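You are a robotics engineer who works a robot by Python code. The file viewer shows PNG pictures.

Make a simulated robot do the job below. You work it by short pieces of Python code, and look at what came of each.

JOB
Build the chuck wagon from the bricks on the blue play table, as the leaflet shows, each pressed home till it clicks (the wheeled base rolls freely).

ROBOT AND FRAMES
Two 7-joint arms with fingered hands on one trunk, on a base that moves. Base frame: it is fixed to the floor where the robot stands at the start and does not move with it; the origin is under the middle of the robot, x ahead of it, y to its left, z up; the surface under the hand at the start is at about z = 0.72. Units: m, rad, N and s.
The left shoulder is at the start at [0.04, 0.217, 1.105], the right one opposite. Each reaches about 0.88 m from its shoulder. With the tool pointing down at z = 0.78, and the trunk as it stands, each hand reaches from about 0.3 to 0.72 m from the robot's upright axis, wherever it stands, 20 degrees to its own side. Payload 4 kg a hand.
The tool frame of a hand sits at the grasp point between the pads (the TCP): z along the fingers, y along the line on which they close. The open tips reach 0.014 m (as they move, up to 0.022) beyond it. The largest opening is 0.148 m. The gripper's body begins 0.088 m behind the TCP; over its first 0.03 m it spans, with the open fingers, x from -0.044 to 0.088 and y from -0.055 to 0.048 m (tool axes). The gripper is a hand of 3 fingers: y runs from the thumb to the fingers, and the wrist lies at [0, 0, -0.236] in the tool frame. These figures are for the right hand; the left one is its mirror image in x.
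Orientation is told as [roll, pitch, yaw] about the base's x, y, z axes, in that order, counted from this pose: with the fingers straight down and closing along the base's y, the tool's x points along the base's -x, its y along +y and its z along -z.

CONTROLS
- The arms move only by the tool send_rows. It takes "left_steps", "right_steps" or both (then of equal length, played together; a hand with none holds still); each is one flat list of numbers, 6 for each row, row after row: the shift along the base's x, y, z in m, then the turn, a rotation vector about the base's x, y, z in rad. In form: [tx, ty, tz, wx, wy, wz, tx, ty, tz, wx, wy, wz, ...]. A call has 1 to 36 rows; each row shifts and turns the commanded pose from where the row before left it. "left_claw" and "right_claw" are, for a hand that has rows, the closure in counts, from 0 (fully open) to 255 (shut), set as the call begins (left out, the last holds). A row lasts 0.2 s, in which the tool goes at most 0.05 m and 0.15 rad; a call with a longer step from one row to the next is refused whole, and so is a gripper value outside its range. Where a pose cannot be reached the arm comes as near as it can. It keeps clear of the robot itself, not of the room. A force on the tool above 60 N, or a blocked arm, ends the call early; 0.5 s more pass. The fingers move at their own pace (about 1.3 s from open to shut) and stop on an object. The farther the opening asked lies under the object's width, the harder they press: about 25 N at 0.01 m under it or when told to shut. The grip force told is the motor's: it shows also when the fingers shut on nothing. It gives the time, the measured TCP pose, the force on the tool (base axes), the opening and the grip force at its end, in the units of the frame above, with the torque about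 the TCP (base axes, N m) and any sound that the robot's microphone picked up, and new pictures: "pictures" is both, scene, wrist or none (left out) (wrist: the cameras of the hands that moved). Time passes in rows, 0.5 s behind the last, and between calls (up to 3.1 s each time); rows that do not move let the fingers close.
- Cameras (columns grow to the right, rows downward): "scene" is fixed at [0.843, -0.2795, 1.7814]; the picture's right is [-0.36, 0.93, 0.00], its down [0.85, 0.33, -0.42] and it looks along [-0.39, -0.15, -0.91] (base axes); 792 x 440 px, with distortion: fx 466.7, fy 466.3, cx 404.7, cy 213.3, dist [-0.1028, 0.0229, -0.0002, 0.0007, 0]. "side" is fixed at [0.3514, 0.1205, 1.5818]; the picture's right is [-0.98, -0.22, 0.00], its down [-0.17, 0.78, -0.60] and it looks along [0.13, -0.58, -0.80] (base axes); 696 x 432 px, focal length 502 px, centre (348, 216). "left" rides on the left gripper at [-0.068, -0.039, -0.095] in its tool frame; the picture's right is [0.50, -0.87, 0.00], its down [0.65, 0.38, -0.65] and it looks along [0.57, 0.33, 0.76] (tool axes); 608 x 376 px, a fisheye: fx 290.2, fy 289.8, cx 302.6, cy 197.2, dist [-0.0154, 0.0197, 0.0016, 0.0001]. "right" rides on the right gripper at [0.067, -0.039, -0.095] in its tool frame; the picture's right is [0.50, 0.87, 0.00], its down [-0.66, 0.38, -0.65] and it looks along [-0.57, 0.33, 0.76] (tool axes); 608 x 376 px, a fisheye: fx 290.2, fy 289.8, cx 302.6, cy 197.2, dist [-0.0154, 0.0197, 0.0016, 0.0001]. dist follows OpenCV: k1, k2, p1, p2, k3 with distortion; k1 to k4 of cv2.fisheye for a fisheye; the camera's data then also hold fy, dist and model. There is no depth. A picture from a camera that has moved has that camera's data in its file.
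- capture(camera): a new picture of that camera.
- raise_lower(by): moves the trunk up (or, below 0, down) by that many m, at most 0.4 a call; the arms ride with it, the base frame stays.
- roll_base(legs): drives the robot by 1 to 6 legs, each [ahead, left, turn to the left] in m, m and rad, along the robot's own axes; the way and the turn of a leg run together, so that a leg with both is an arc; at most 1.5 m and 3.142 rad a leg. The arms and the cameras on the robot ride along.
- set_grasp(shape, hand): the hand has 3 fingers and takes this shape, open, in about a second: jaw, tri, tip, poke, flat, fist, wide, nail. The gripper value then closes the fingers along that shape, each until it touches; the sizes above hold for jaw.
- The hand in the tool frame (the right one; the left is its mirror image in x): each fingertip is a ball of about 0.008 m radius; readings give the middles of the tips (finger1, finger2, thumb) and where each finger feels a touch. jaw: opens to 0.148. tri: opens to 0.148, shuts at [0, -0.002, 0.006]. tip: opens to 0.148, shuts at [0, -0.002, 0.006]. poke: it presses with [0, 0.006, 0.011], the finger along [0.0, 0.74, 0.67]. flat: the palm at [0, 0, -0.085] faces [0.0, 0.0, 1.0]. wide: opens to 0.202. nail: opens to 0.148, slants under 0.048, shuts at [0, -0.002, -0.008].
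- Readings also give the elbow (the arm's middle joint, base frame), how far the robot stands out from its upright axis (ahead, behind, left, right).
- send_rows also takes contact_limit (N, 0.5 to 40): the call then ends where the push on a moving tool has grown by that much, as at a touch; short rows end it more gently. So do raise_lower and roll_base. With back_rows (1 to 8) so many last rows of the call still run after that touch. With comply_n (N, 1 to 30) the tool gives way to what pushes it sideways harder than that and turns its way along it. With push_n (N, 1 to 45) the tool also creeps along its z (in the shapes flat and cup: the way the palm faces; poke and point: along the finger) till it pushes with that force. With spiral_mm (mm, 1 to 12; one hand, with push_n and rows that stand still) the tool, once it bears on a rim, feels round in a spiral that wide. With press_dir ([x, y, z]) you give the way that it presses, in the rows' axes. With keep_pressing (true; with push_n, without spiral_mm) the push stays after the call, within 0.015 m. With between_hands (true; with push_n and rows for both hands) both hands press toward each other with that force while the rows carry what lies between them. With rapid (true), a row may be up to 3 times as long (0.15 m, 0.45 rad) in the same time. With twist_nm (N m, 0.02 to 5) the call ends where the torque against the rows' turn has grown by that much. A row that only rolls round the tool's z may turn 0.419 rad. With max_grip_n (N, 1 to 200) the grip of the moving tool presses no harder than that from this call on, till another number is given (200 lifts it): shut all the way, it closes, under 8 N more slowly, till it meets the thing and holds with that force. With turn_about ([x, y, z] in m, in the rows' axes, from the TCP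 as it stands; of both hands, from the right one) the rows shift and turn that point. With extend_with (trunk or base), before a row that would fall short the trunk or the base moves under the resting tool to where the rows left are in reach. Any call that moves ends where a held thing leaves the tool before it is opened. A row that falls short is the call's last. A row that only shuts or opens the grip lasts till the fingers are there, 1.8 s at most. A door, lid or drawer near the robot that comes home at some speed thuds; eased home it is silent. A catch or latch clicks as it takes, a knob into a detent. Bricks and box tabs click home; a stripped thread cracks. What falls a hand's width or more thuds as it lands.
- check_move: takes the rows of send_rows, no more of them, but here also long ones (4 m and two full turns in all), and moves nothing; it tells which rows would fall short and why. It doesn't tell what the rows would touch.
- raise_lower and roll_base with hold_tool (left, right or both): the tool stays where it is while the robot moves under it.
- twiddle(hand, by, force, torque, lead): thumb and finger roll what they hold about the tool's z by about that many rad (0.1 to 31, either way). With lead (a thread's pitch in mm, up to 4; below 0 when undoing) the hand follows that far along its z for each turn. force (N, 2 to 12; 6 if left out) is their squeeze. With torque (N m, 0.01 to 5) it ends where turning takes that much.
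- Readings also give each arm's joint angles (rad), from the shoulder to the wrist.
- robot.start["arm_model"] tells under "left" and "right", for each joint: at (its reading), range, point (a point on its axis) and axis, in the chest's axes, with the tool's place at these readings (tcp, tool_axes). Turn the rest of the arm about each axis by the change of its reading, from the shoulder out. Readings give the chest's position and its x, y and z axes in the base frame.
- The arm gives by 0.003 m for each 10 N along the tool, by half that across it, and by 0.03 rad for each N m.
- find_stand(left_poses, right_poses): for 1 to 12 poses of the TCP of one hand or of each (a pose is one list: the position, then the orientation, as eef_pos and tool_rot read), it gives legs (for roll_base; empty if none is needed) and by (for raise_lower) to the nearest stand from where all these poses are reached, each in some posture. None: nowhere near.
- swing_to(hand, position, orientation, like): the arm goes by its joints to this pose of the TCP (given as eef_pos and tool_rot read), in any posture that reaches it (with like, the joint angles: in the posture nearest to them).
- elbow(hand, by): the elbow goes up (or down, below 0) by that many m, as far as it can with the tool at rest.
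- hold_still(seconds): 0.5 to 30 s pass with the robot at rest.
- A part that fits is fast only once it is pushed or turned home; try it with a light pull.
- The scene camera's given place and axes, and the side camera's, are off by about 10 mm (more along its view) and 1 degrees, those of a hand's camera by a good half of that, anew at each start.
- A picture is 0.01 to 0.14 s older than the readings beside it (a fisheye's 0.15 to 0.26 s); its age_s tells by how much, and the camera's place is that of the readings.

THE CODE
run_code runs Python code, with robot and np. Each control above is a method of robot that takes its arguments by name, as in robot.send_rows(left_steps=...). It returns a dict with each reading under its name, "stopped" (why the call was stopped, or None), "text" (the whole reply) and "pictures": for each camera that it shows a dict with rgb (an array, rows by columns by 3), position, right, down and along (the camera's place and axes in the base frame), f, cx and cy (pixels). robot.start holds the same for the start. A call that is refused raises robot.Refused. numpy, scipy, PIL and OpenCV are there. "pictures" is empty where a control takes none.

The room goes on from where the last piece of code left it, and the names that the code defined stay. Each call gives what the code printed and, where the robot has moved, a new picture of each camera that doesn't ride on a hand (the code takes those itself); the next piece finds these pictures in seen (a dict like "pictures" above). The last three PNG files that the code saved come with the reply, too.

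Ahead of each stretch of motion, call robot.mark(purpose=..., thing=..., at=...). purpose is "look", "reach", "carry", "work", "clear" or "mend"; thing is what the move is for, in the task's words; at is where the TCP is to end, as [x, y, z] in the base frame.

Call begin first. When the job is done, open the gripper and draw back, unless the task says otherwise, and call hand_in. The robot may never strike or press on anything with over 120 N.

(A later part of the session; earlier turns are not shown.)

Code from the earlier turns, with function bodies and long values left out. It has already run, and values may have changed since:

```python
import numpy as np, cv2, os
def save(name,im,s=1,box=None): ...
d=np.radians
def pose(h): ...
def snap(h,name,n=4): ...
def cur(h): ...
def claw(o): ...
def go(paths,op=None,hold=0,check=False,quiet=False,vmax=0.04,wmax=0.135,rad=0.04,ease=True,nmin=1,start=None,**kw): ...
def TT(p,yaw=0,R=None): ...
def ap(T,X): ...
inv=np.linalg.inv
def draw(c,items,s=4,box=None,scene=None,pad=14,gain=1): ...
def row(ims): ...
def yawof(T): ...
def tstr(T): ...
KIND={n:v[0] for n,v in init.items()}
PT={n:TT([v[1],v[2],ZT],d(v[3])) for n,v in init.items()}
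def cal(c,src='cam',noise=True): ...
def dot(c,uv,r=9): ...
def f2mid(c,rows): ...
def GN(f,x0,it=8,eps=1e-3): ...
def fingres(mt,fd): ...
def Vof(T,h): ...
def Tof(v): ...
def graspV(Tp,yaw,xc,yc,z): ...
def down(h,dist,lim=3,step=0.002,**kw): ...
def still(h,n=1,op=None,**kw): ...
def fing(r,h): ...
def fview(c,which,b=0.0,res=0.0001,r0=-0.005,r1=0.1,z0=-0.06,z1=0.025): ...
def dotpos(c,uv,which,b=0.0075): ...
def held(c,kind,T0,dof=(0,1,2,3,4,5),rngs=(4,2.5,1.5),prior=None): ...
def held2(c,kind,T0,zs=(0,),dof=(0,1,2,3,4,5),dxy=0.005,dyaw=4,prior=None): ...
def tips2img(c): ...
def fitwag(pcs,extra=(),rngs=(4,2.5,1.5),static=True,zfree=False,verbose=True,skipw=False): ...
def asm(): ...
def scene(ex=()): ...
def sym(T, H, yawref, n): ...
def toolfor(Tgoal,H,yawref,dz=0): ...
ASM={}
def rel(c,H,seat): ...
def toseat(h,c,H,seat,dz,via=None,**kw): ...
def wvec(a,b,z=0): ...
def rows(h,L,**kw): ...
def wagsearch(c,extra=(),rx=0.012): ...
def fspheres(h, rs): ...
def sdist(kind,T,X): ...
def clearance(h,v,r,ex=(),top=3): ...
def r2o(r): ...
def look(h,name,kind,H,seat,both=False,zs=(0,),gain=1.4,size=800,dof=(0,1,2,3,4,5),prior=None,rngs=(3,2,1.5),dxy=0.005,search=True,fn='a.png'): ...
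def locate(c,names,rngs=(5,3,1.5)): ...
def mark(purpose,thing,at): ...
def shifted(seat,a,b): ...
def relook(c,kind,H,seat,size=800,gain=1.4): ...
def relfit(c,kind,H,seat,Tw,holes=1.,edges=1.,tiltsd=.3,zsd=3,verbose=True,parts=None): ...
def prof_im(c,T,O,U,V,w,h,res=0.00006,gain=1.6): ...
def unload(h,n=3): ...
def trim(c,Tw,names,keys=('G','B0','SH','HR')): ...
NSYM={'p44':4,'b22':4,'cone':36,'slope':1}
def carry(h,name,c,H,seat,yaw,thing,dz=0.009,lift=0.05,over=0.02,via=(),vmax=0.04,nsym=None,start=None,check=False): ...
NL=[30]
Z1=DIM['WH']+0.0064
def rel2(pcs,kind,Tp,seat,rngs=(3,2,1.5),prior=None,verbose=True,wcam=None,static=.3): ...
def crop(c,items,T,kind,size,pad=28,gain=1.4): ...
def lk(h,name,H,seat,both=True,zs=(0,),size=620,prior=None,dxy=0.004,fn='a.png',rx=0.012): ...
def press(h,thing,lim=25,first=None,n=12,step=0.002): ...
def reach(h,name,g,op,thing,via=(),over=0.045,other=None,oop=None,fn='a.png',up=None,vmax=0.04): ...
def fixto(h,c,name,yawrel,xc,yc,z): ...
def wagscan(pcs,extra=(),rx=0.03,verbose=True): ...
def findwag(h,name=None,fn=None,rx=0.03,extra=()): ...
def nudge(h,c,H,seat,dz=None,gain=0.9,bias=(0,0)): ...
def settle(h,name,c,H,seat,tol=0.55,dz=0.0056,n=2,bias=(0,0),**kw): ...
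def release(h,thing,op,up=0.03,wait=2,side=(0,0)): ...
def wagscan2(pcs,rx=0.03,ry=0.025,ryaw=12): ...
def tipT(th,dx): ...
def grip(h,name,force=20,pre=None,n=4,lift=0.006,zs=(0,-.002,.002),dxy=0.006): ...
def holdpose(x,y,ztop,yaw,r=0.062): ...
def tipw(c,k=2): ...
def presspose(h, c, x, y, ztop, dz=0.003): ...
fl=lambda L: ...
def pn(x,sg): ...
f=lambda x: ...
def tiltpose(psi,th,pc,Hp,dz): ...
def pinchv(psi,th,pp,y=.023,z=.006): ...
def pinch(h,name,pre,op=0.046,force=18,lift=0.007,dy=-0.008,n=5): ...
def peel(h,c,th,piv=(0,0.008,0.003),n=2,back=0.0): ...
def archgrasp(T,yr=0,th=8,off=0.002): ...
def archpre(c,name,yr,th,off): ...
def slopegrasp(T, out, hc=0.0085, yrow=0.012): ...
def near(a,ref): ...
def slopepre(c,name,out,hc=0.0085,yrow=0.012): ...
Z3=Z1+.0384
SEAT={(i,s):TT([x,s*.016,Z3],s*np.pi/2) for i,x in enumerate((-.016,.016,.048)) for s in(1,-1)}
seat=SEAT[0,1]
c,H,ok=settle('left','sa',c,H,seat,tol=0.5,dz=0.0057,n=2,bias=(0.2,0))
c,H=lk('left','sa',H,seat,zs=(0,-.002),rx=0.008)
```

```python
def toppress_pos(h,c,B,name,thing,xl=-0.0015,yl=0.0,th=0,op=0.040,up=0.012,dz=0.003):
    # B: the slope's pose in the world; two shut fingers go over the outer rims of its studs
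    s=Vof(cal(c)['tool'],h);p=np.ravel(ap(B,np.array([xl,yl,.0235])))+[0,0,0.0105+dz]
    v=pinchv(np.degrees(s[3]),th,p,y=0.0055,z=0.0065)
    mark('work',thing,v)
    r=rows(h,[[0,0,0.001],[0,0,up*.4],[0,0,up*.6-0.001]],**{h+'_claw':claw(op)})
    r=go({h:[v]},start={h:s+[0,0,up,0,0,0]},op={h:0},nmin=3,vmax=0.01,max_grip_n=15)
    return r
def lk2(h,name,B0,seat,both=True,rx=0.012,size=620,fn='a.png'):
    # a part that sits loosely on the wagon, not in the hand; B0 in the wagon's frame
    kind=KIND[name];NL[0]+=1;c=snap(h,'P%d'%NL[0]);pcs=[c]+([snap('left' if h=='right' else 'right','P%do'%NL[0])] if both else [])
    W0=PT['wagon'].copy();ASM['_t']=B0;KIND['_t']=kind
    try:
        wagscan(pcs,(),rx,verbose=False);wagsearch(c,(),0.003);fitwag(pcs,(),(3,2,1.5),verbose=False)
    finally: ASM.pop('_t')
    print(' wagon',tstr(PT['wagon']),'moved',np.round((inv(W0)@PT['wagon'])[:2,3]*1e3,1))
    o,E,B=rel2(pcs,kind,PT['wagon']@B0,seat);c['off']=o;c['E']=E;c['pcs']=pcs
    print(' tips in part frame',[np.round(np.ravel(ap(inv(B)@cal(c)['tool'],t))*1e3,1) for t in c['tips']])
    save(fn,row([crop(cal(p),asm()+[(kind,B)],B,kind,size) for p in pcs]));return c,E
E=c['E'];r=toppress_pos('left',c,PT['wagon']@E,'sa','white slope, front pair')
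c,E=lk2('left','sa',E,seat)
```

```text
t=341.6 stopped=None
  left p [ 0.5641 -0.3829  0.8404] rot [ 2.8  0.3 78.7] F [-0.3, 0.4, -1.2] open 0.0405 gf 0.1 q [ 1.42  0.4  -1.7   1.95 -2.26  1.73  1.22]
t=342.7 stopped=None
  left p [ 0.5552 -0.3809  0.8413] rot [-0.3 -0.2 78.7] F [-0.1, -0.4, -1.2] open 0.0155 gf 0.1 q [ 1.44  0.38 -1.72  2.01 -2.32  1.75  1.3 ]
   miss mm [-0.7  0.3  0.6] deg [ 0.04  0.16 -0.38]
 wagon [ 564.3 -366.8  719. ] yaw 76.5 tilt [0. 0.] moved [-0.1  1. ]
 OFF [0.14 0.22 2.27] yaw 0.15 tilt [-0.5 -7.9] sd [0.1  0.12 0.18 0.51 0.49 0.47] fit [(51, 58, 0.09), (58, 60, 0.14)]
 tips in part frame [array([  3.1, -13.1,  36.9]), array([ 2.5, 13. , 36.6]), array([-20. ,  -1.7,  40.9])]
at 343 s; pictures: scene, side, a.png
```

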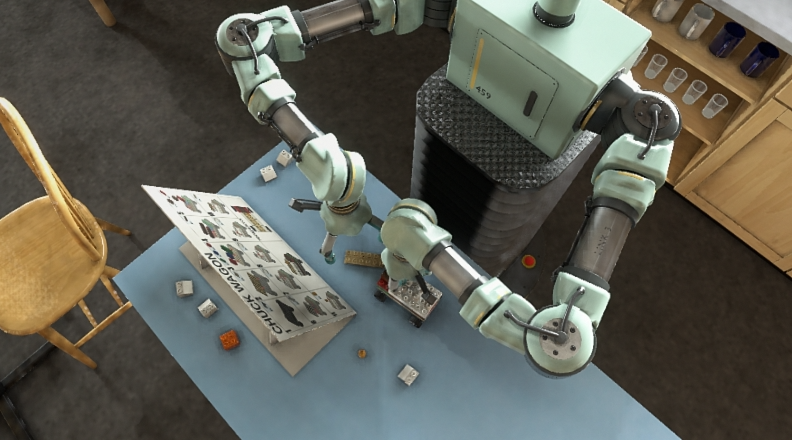

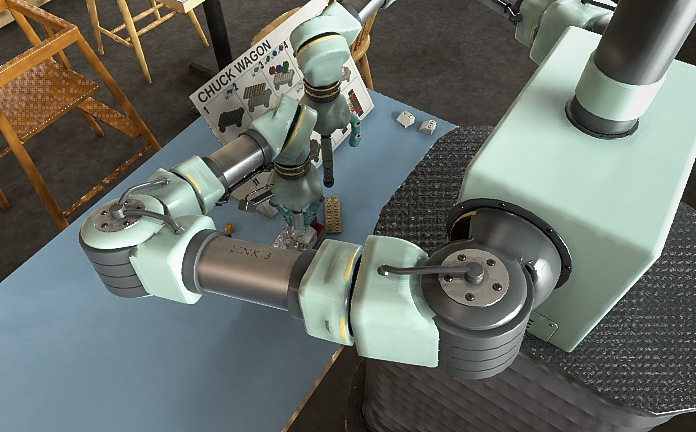

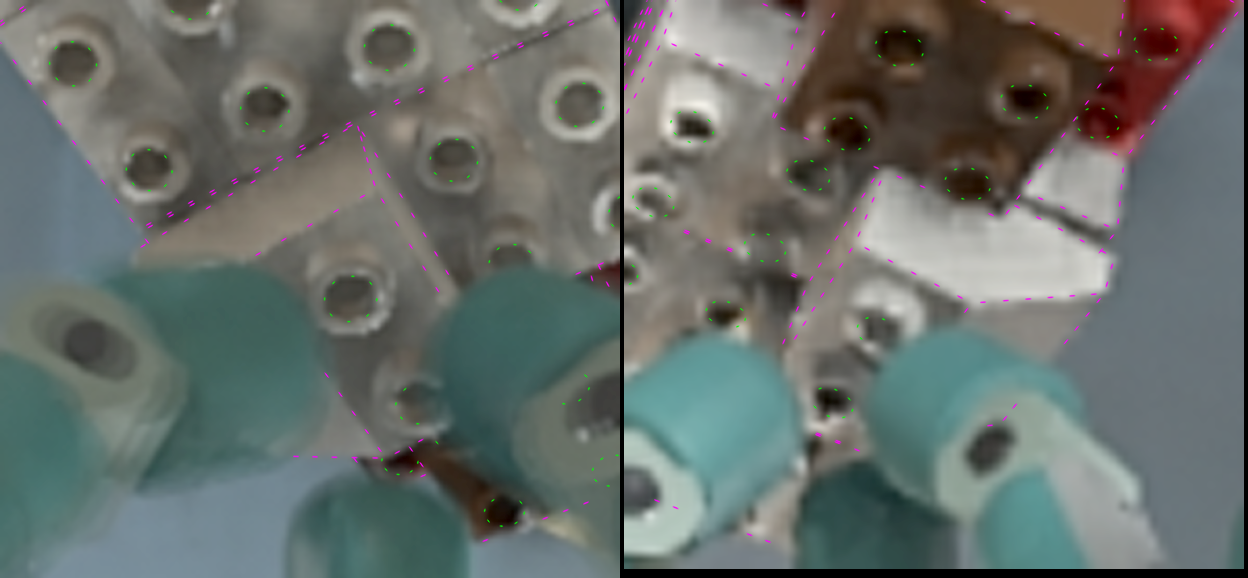

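```python
r=press('left','white slope, front pair',34,first=wvec(0,-1,-1),n=14)
c,E=lk2('left','sa',seat,seat)
```

```text
t=346.1 stopped=stopped in row 13 (left hand): the force on the tool changed by as much as was asked; the commanded pose now lies on the row's line, as far along as the tool got
  left p [ 0.5582 -0.386   0.8353] rot [-0.5  0.3 78.4] F [0.2, 0.9, 2.1] open 0.0 gf 14.6 q [ 1.42  0.38 -1.72  2.   -2.33  1.73  1.29]
{'left_fingertips': [[-0.0046, 0.0038, 0.0076], [0.0055, 0.0026, 0.0051], [0.0003, -0.0075, 0.0065]]}
 wagon [ 564.  -368.8  719. ] yaw 76.5 tilt [0. 0.] moved [-2.1 -0.1]
 OFF [0.06 0.12 2.09] yaw -0.37 tilt [ 0.  -6.2] sd [0.15 0.14 0.22 0.64 0.63 0.47] fit [(37, 45, 0.05), (45, 47, 0.11)]
 tips in part frame [array([-5.6, -2.9, 31.1]), array([-6.9,  7.1, 33.8]), array([-16.8,   1.5,  33.5])]
at 346 s; pictures: scene, side, a.png
```

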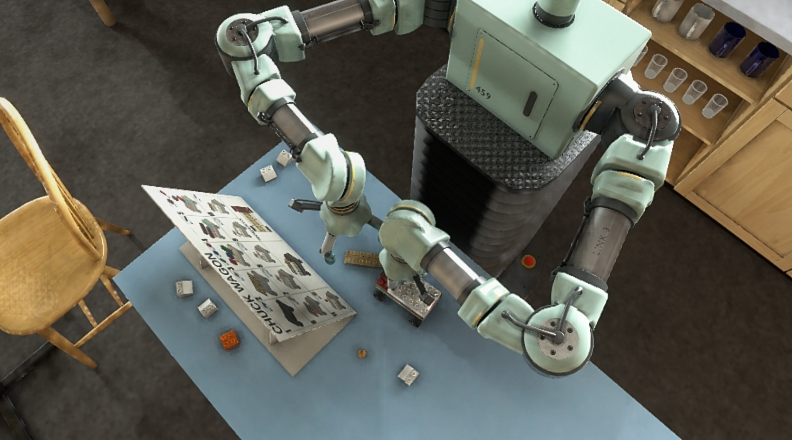

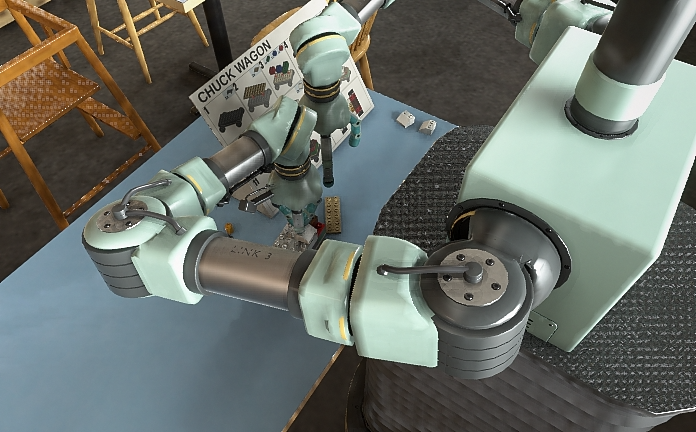

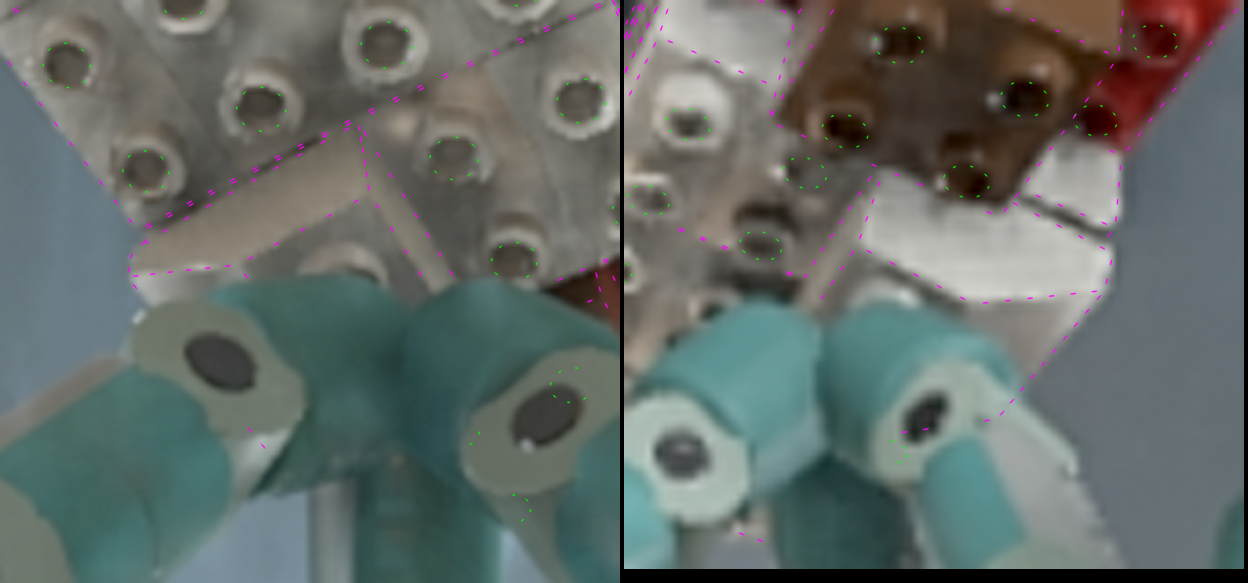

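```python
def thumbon(h,c,B,xl=0.010,yl=0.0,dz=0.003,th=0):
    # shut thumb's ball over the sloped face of the slope at B
    s=Vof(cal(c)['tool'],h);zc=.0192-.75*xl+.0131;p=np.ravel(ap(B,np.array([xl,yl,zc])))+[0,0,dz]
    return s,pinchv(np.degrees(s[3]),th,p,y=-0.0100,z=0.0065)
s,v=thumbon('left',c,PT['wagon']@E);print(s,v)
mark('work','white slope, front pair',v)
a=s+[0,0,.006,0,0,0];b=v.copy();b[2]=a[2]
r=go({'left':[a,b,v]},start={'left':s},vmax=0.012,rad=0.005)
c,E=lk2('left','sa',E,seat)
```

```text
[ 0.55661309 -0.38499167  0.83556983  1.36890991 -0.00752826 -0.00708264] [ 0.52770308 -0.37673248  0.83282154  1.36890991 -0.         -0.        ]
t=347.6 stopped=None
  left p [ 0.5264 -0.3761  0.8319] rot [-0.1 -0.2 78.6] F [0.0, 0.0, -0.5] open 0.0 gf 15.1 q [ 1.4   0.36 -1.73  2.09 -2.37  1.76  1.39]
   miss mm [-1.3  0.6 -0.9] deg [ 0.12  0.2  -0.16]
 wagon [ 564.  -368.6  719. ] yaw 76.5 tilt [0. 0.] moved [0.2 0. ]
 OFF [-0.13  0.15  1.76] yaw -0.20 tilt [ 0.5 -6.6] sd [0.09 0.12 0.16 0.5  0.46 0.39] fit [(55, 58, 0.11), (75, 81, 0.18)]
 tips in part frame [array([25.5, -4.1, 27.2]), array([24.6,  7. , 27.6]), array([14.4,  0.6, 28.2])]
at 348 s; pictures: scene, side, a.png
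```

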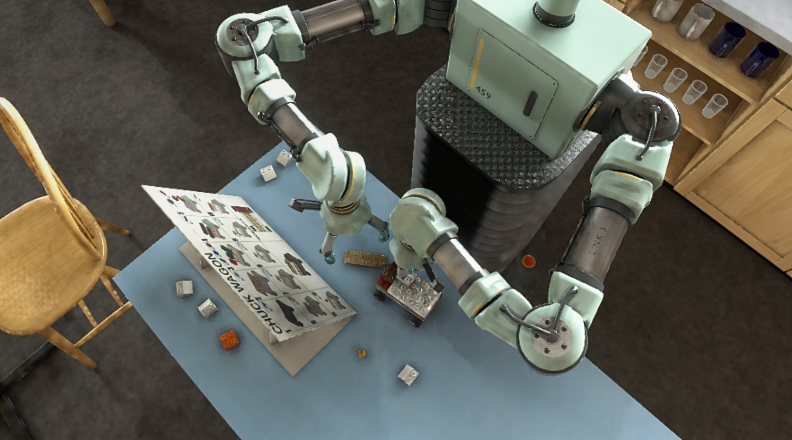

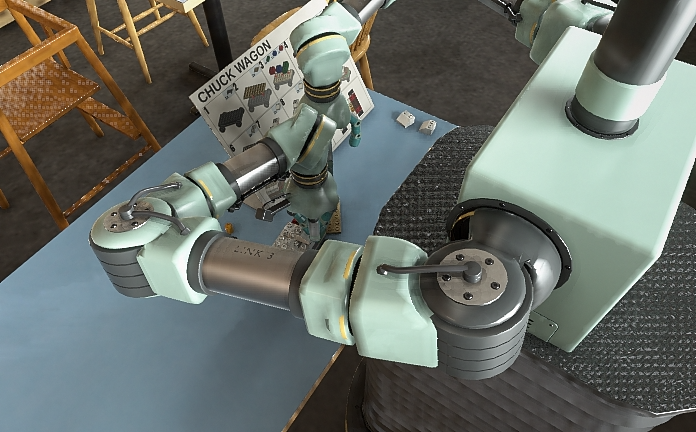

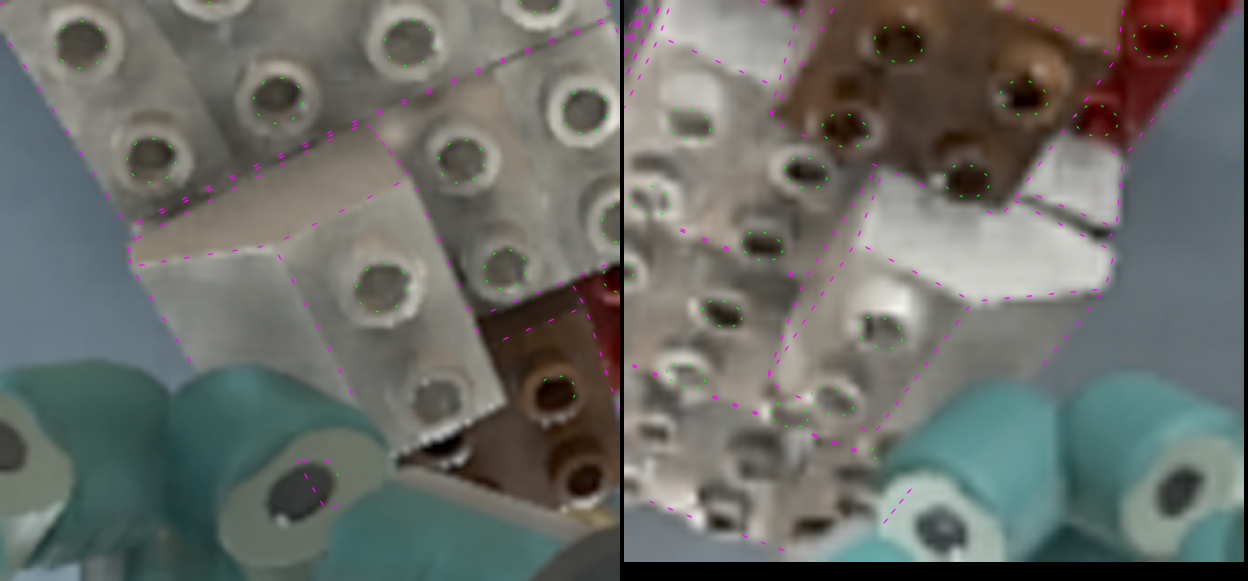

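```python
r=press('left','white slope, front pair',30,first=wvec(0,-1,-2),n=14)
c,E=lk2('left','sa',seat,seat)
```

```text
t=351.1 stopped=None
  left p [ 0.5237 -0.3765  0.8088] rot [-0.1  0.  78.2] F [-14.2, 3.3, 21.1] open 0.0 gf 15.1 q [ 1.36  0.36 -1.76  2.06 -2.4   1.73  1.38]
{'left_fingertips': [[-0.0051, 0.0069, 0.0075], [0.0047, 0.0068, 0.0068], [-0.0004, -0.0006, 0.0026]]}
 wagon [ 563.6 -370.5  719. ] yaw 76.5 tilt [0. 0.] moved [-2. -0.]
 OFF [-0.19 -0.21  0.57] yaw -0.62 tilt [0.8 2. ] sd [0.13 0.18 0.27 0.99 0.61 0.51] fit [(17, 23, 0.07), (66, 72, 0.19)]
 tips in part frame [array([29.3, -5. ,  7.3]), array([28.8,  4.8,  7.9]), array([21.4, -0.5, 11.9])]
at 351 s; pictures: scene, side, a.png
```

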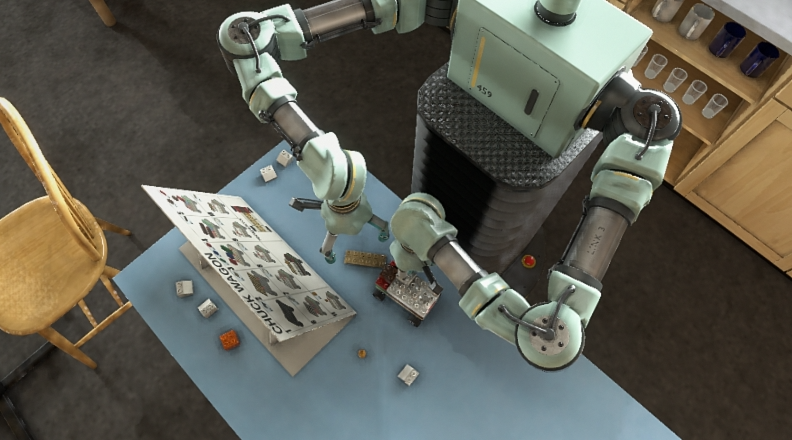

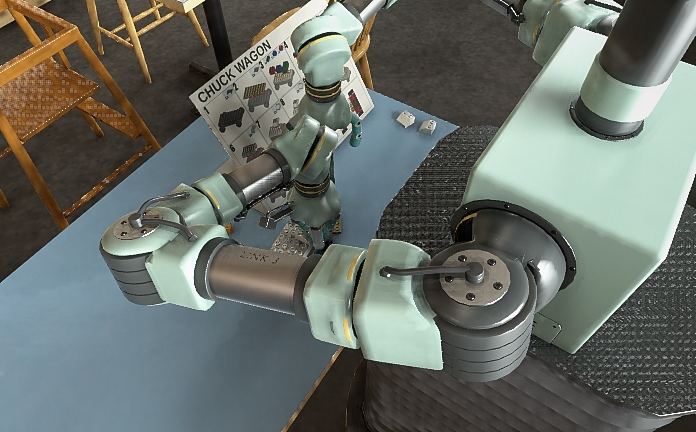

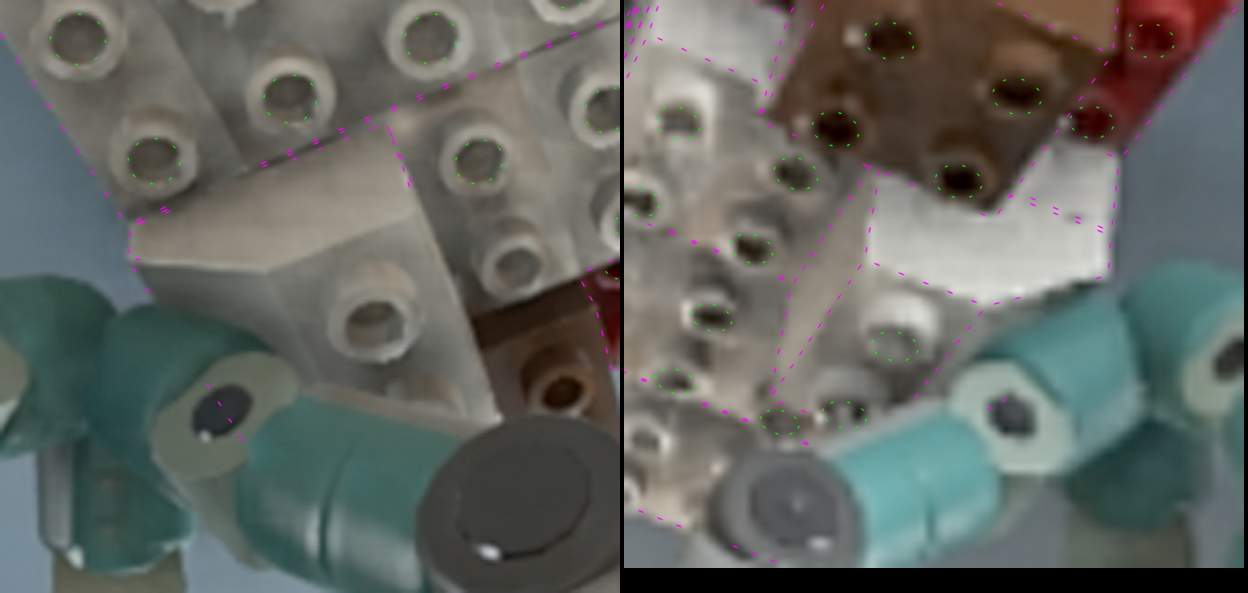

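```python
def studpose(h,c,B,xl=-0.001,yl=0.0,th=10,dz=0.003):
    s=Vof(cal(c)['tool'],h);p=np.ravel(ap(B,np.array([xl,yl,.0235])))+[0,0,0.0105+dz]
    return s,pinchv(np.degrees(s[3]),th,p,y=0.0050,z=0.0065)
r=rows('left',[[0,0,0.008],[0,0,0.012],[0,0,0.012],[0,0,0.007]])
c,E=lk2('left','sa',seat,seat)
s,v=studpose('left',c,PT['wagon']@seat);print(s,v)
mark('work','white slope, front pair',v)
r=go({'left':[v]},start={'left':s},vmax=0.012,nmin=3)
c,E=lk2('left','sa',E,seat)
```

```text
t=352.6 stopped=None
  left p [ 0.5316 -0.3762  0.8413] rot [-0.2 -0.2 78.5] F [0.3, -0.3, 1.0] open 0.0 gf 14.8 q [ 1.42  0.37 -1.72  2.09 -2.35  1.77  1.38]
 wagon [ 566.4 -368.7  719. ] yaw 77.1 tilt [0. 0.] moved [ 2.5 -2.3]
 OFF [ 1.12 -0.23  0.96] yaw 4.14 tilt [-0.9 -0.7] sd [0.19 0.23 0.35 0.9  0.94 0.83] fit [(21, 76, 0.13), (42, 90, 0.35)]
 tips in part frame [array([21.6, -7.9, 36.9]), array([23.5,  3.7, 37.9]), array([13.9, -1.6, 39. ])]
[ 0.52992296 -0.37550268  0.84030578  1.37062456  0.00303172 -0.0035674 ] [ 0.55195341 -0.381661    0.83976949  1.37062456 -0.03470372 -0.17104793]
t=353.8 stopped=None
  left p [ 0.5502 -0.3831  0.8401] rot [-9.7  0.2 78.7] F [0.2, -0.5, -0.1] open 0.0 gf 14.4 q [ 1.46  0.34 -1.79  2.14 -2.52  1.8   1.46]
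   miss mm [-1.8 -1.4  0.3] deg [ 0.15 -0.09  0.28]
 wagon [ 568.1 -367.8  719. ] yaw 78.7 tilt [0. 0.] moved [ 1.2 -1.4]
 OFF [2.16 0.62 0.17] yaw 3.36 tilt [-2.1 -3.6] sd [0.23 0.27 0.39 1.17 1.5  0.75] fit [(19, 62, 0.17), (25, 54, 0.23)]
 tips in part frame [array([ 4.2, -2.4, 37.8]), array([ 6.4,  9.2, 38.8]), array([-2.8,  3.9, 41.7])]
at 354 s; pictures: scene, side, a.png
```

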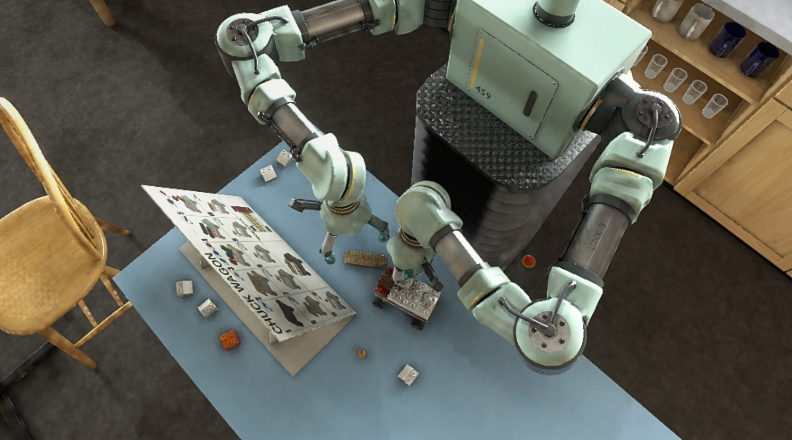

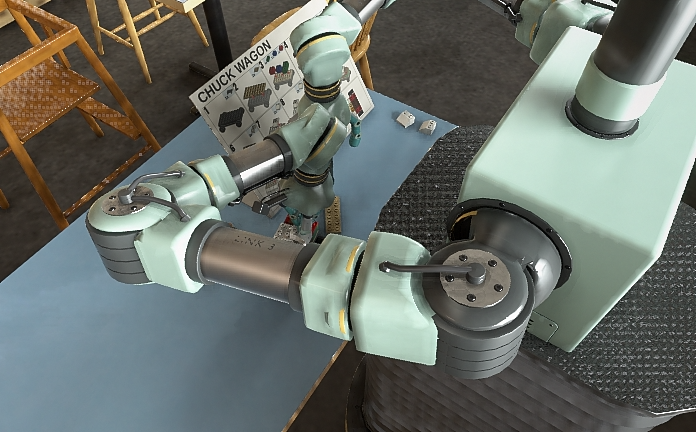

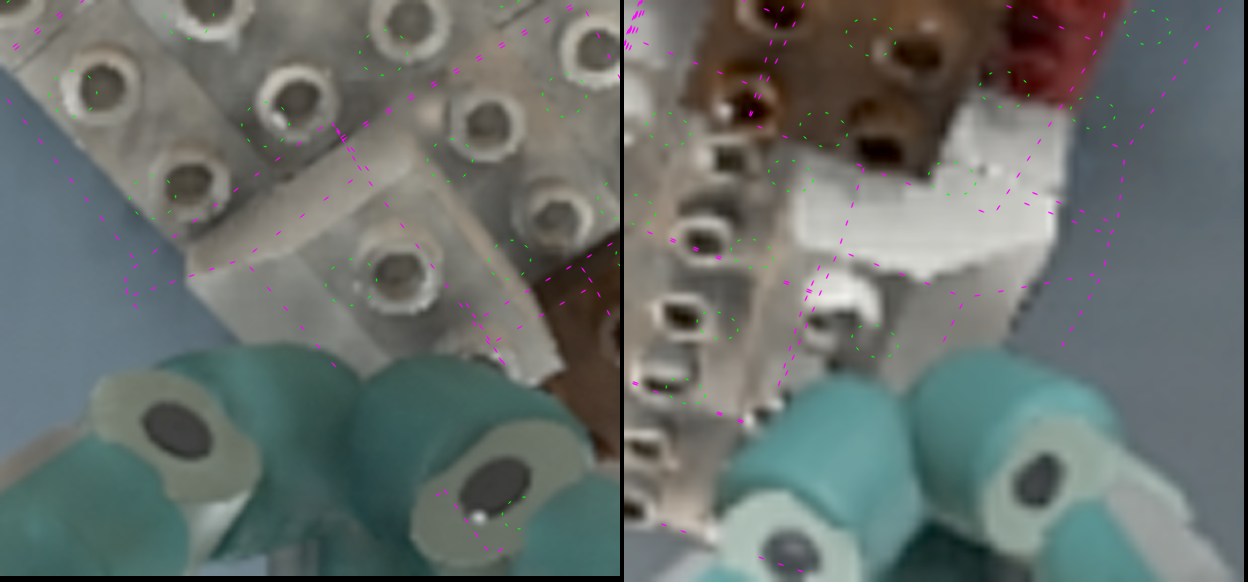

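```python
ASM['sa']=seat.copy()
pcs=[snap('left','F1'),snap('right','F2')]
wagscan2(pcs,0.02,0.025,12);fitwag(pcs,(),(4,2.5,1.5))
ASM.pop('sa')
c,E=lk2('left','sa',seat,seat,rx=0.004)
```

```text
scan2 [ 1.  -8.2] 3.0000000000000004 7183.0 2669.0
wagon [ 572.7 -367.3  719. ] yaw 84.1 tilt [0. 0.] moved [0.65 3.71 2.39 0.03] sd [0.31 0.36 0.12] n 904/959 med 0.24 nz [-1.1  1.9  0.1 -2.7 -0.9  0.6 -0.1  0.7  0.1 -1.6  0.1  0.8]
 wagon [ 572.8 -367.3  719. ] yaw 84.1 tilt [0. 0.] moved [ 0. -0.]
 OFF [ 0.21 -0.21  0.58] yaw -0.29 tilt [-0.3  2.6] sd [0.08 0.15 0.22 0.54 0.37 0.33] fit [(64, 74, 0.15), (67, 69, 0.21)]
 tips in part frame [array([ 7.6, -4.1, 37.2]), array([10. ,  7.4, 38. ]), array([ 0.4,  2.5, 40.1])]
at 354 s; pictures: a.png
```

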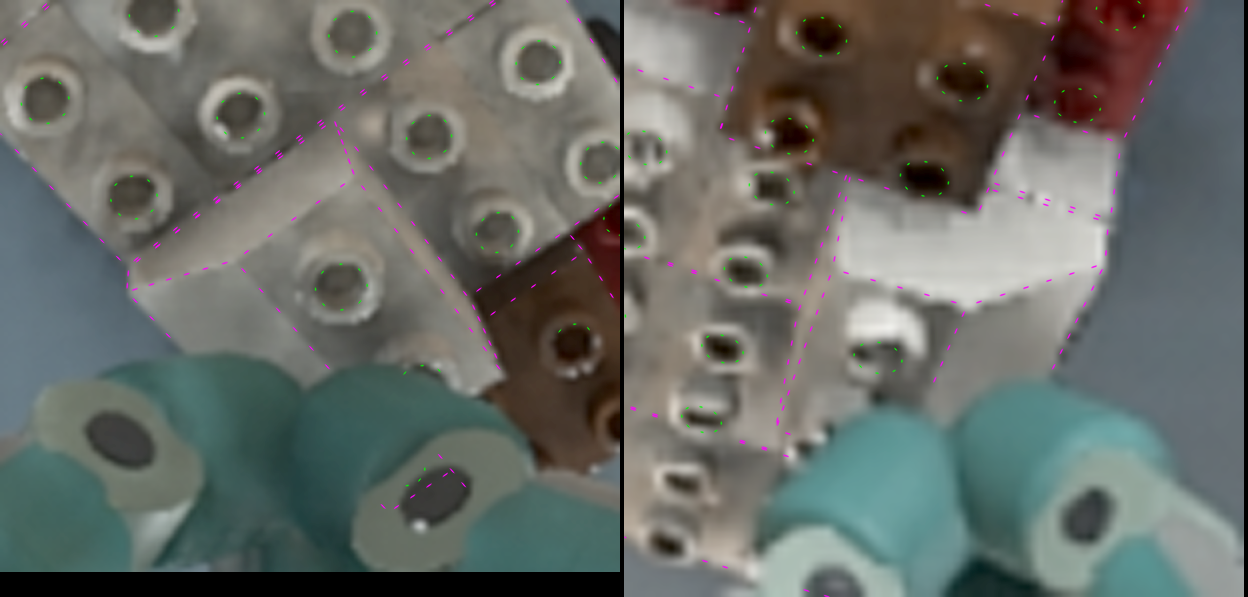

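```python
tp=np.array([np.ravel(ap(inv(PT['wagon']@seat)@cal(c)['tool'],t)) for t in c['tips']]);m=tp[:2].mean(0)*1e3;print(m)
mv=(PT['wagon']@seat)[:3,:3]@np.array([-2.0-m[0],-m[1],0])*1e-3
r=rows('left',[np.r_[mv*.6,0,0,d(3)],np.r_[mv*.4,0,0,d(2)]])
c,E=lk2('left','sa',E,seat,rx=0.004)
r=press('left','white slope, front pair',34,n=14)
c,E=lk2('left','sa',seat,seat)
```

```text
[10.2840416   1.55725926 37.7579852 ]
t=354.7 stopped=None
  left p [ 0.5639 -0.3835  0.8398] rot [-9.7  0.  83.4] F [-0.3, -0.2, 0.1] open 0.0 gf 15.3 q [ 1.45  0.35 -1.77  2.1  -2.52  1.81  1.49]
 wagon [ 572.3 -367.3  719. ] yaw 84.3 tilt [0. 0.] moved [-0.   0.4]
 OFF [ 0.38 -0.29  0.75] yaw -0.56 tilt [-0.1  2.5] sd [0.11 0.17 0.25 0.62 0.51 0.45] fit [(44, 47, 0.18), (50, 52, 0.14)]
 tips in part frame [array([-4.5, -4.9, 36.8]), array([-2.9,  6.8, 37.6]), array([-12.1,   1.2,  39.7])]
t=357.6 stopped=stopped in row 12 (left hand): the force on the tool changed by as much as was asked; the commanded pose now lies on the row's line, as far along as the tool got heard=click
  left p [ 0.5644 -0.3853  0.836 ] rot [-9.6  0.2 83.4] F [-0.6, 0.2, 4.3] open 0.0 gf 14.9 q [ 1.44  0.35 -1.78  2.09 -2.52  1.8   1.49]
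  >> ['heard: click']
{'left_fingertips': [[-0.0047, 0.0029, 0.0056], [0.0048, 0.0034, 0.006], [-0.0002, -0.006, 0.0055]]}
 wagon [ 572.4 -369.5  719. ] yaw 84.1 tilt [0. 0.] moved [-2.2 -0.3]
 OFF [ 0.61 -0.07  0.64] yaw -0.27 tilt [-1.2  0.1] sd [0.13 0.25 0.27 0.94 0.65 0.57] fit [(25, 36, 0.09), (47, 53, 0.13)]
 tips in part frame [array([-6.1, -5.2, 33.1]), array([-5.6,  4.4, 32.9]), array([-14.8,  -0.6,  34.8])]
at 358 s; pictures: scene, side, a.png
```

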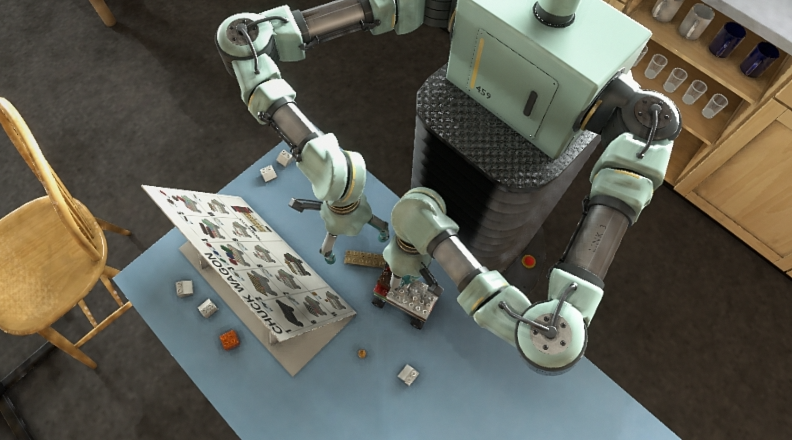

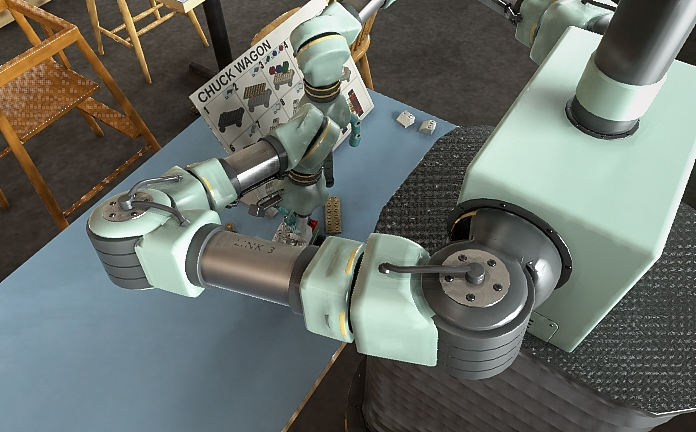

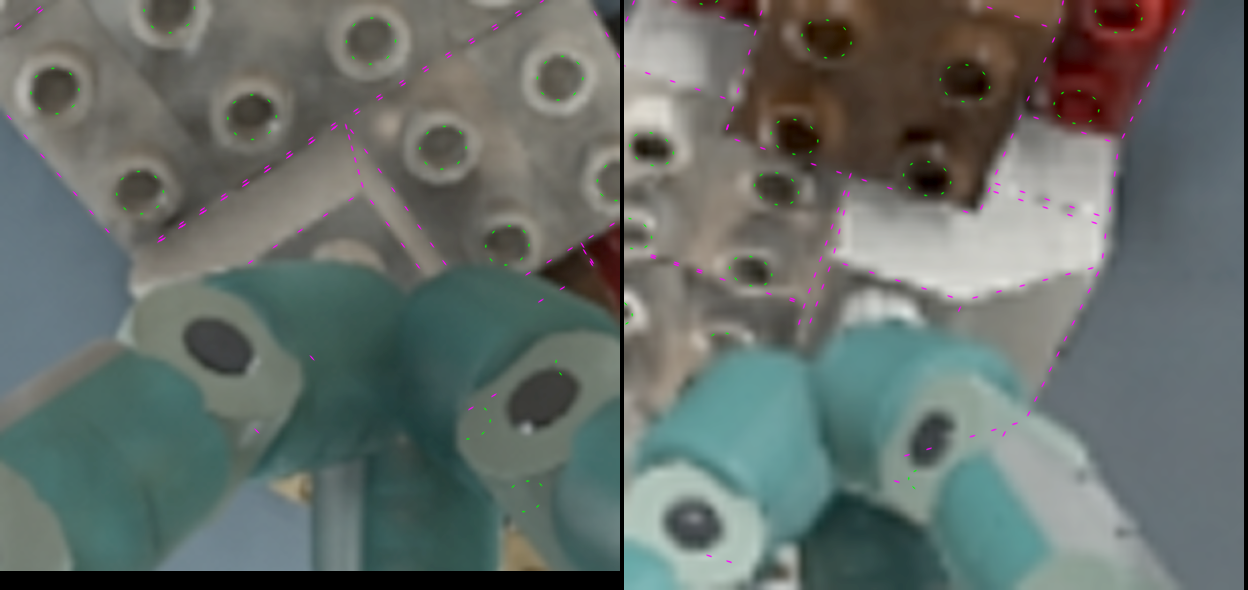

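```python
ASM['sa']=seat.copy()
for n,h,out in(('sd','right',True),('sc','right',True),('sb','left',False),('sb','left',True)):
    g=slopegrasp(PT[n],out);g[3]=near(g[3],cur(h)[3]);print(n,out,np.round(g[:3],3),round(np.degrees(g[3])),clearance(h,g,0.032,[n]))
gl=slopegrasp(PT['sb'],False);gl[3]=near(gl[3],cur('left')[3])
gr=slopegrasp(PT['sc'],True);gr[3]=near(gr[3],cur('right')[3])
go({'left':[cur('left')+[0,0,.02,0,0,0],gl+[0,0,.07,0,0,0],gl],'right':[gr+[0,0,.06,0,0,0],gr]},check=True)
```

```text
sd True [ 0.36  -0.801  0.753] 76 [(-2.0, 'sc', 'th'), (261.2, 'p26', 'f2'), (324.2, 'wagon', 'f2')]
sc True [ 0.415 -0.812  0.753] 142 [(13.1, 'sd', 'f2'), (233.1, 'p26', 'th'), (339.0, 'wagon', 'th')]
sb False [ 0.73  -0.282  0.753] 162 [(39.2, 'wagon', 'f1'), (51.6, 'archf', 'f1'), (52.5, 'f16', 'f1')]
sb True [ 0.722 -0.304  0.753] -18 [(39.8, 'cone', 'th'), (50.1, 'wagon', 'f2'), (76.1, 'archf', 'f2')]
14 rows: every row is in reach
left fingertips at the last pose, as now bent (base frame): [[0.723, -0.28, 0.745], [0.733, -0.283, 0.745], [0.73, -0.273, 0.745]]
right fingertips at the last pose, as now bent (base frame): [[0.435, -0.87, 0.747], [0.35, -0.802, 0.747], [0.451, -0.762, 0.747]]
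at 358 s; pictures: scene, side
```

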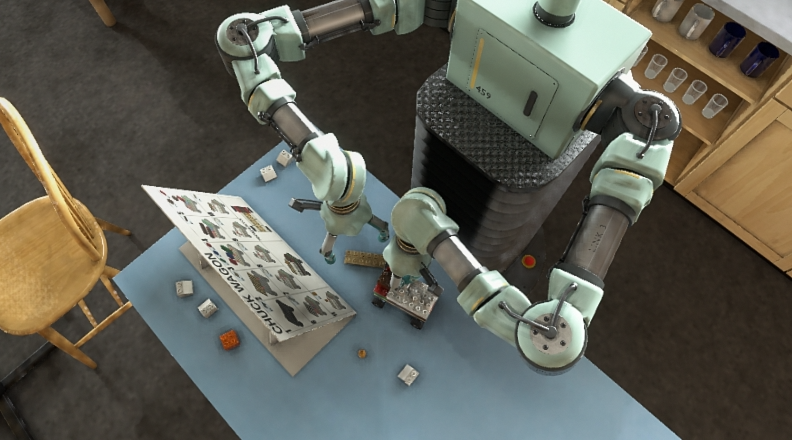

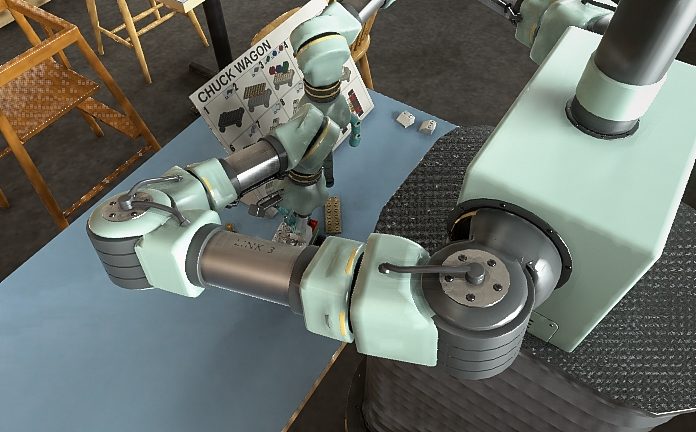

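```python
mark('clear','white slope, front pair',pose('left')[0]+[0,0,0.02])
r=rows('left',[[0,0,0.006],[0,0,0.012]])
c=reach('right','sc',gr,0.048,'white slope, front pair',over=0.06,other={'left':[cur('left')+[0.02,0.015,.006,0.1,0,0],gl+[0,0,.075,0,0,0],gl]},oop={'left':0.048})
def slopefix(c,name,out,hc=0.0085,yrow=0.012):
    H0=inv(cal(c)['tool'])@PT[name];H1,inf,cc2=held2(c,'slope',H0,(0,),dxy=0.002);print(name,'free fit',tstr(H1),inf['n'],inf['tot'],inf['med'])
    Hm=H0.copy();Hm[:3,3]=(H0[:3,3]+H1[:3,3])/2;T=cal(c)['tool']@Hm;T=TT(T[:3,3],yawof(PT[name]))
    g=slopegrasp(T,out,hc,yrow);s=Vof(cal(c)['tool'],c['hand']);pre=np.r_[g[:3]-s[:3],0,0,near(g[3],s[3])-s[3]];print('  pre',np.round(pre*1e3,1));return pre,Hm
preR,HR=slopefix(c,'sc',True)
cl=snap('left','sb_r');ccl=locate(cl,['sb']);save('b.png',draw(ccl,scene(),2,(60,20,550,330)))
preL,HL=slopefix(cl,'sb',False)
```

```text
t=358.8 stopped=None
  left p [ 0.5648 -0.3823  0.8519] rot [-9.7  0.2 83.3] F [0.3, 0.3, 0.3] open 0.0 gf 15.2 q [ 1.47  0.36 -1.76  2.11 -2.5   1.82  1.48]
clear [(13.1, 'sd', 'f2'), (233.1, 'p26', 'th'), (339.0, 'wagon', 'th')] [(6.0, 'sc', 'f1')]
t=362.9 stopped=None
  right p [ 0.4148 -0.8114  0.7542] rot [  0.3  -0.1 141.9] F [0.4, 0.7, -0.3] open 0.0483 gf 0.0 q [ 1.5   1.09 -2.1   1.75 -2.05  1.17 -0.89]
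  left p [ 0.7285 -0.2827  0.7529] rot [ -0.3   0.2 162.4] F [0.2, 0.2, -0.2] open 0.0483 gf 0.1 q [ 1.13  0.61 -1.45  1.52 -2.45  1.7   2.03]
   miss mm [-0.1  0.6  1.5] deg [-0.  -0.2  0.3]
   miss mm [-1.3 -1.1  0.2] deg [ 0.31  0.22 -0.25]
nz [-0.2 -0.4  0.8  0.5  0.2 -1. ]
sc moved [-0. -0.] -0.1 86 88 0.11 | in tool [ 0.9  4.5 34.5] yaw -89.8 tilt [-0.1  0.2]
sc free fit [ 1.   4.5 34.5] yaw -90.0 tilt [-0.5  0.1] 85 88 0.1
  pre [ 0.3 -1.1 -0.8  0.   0.  -3.1]
nz [-1.4 -0.2  0.   0.1 -0.1  1. ]
sb moved [0.  0.2] 0.7 84 90 0.2 | in tool [ 3.1 18.5 33.2] yaw 89.6 tilt [ 0.1 -0.3]
sb free fit [ 3.6 18.8 34. ] yaw 89.6 tilt [ 0.2 -0.4] 85 90 0.14
  pre [3.5 0.4 0.  0.  0.  7.3]
at 363 s; pictures: scene, side, a.png, b.png
```

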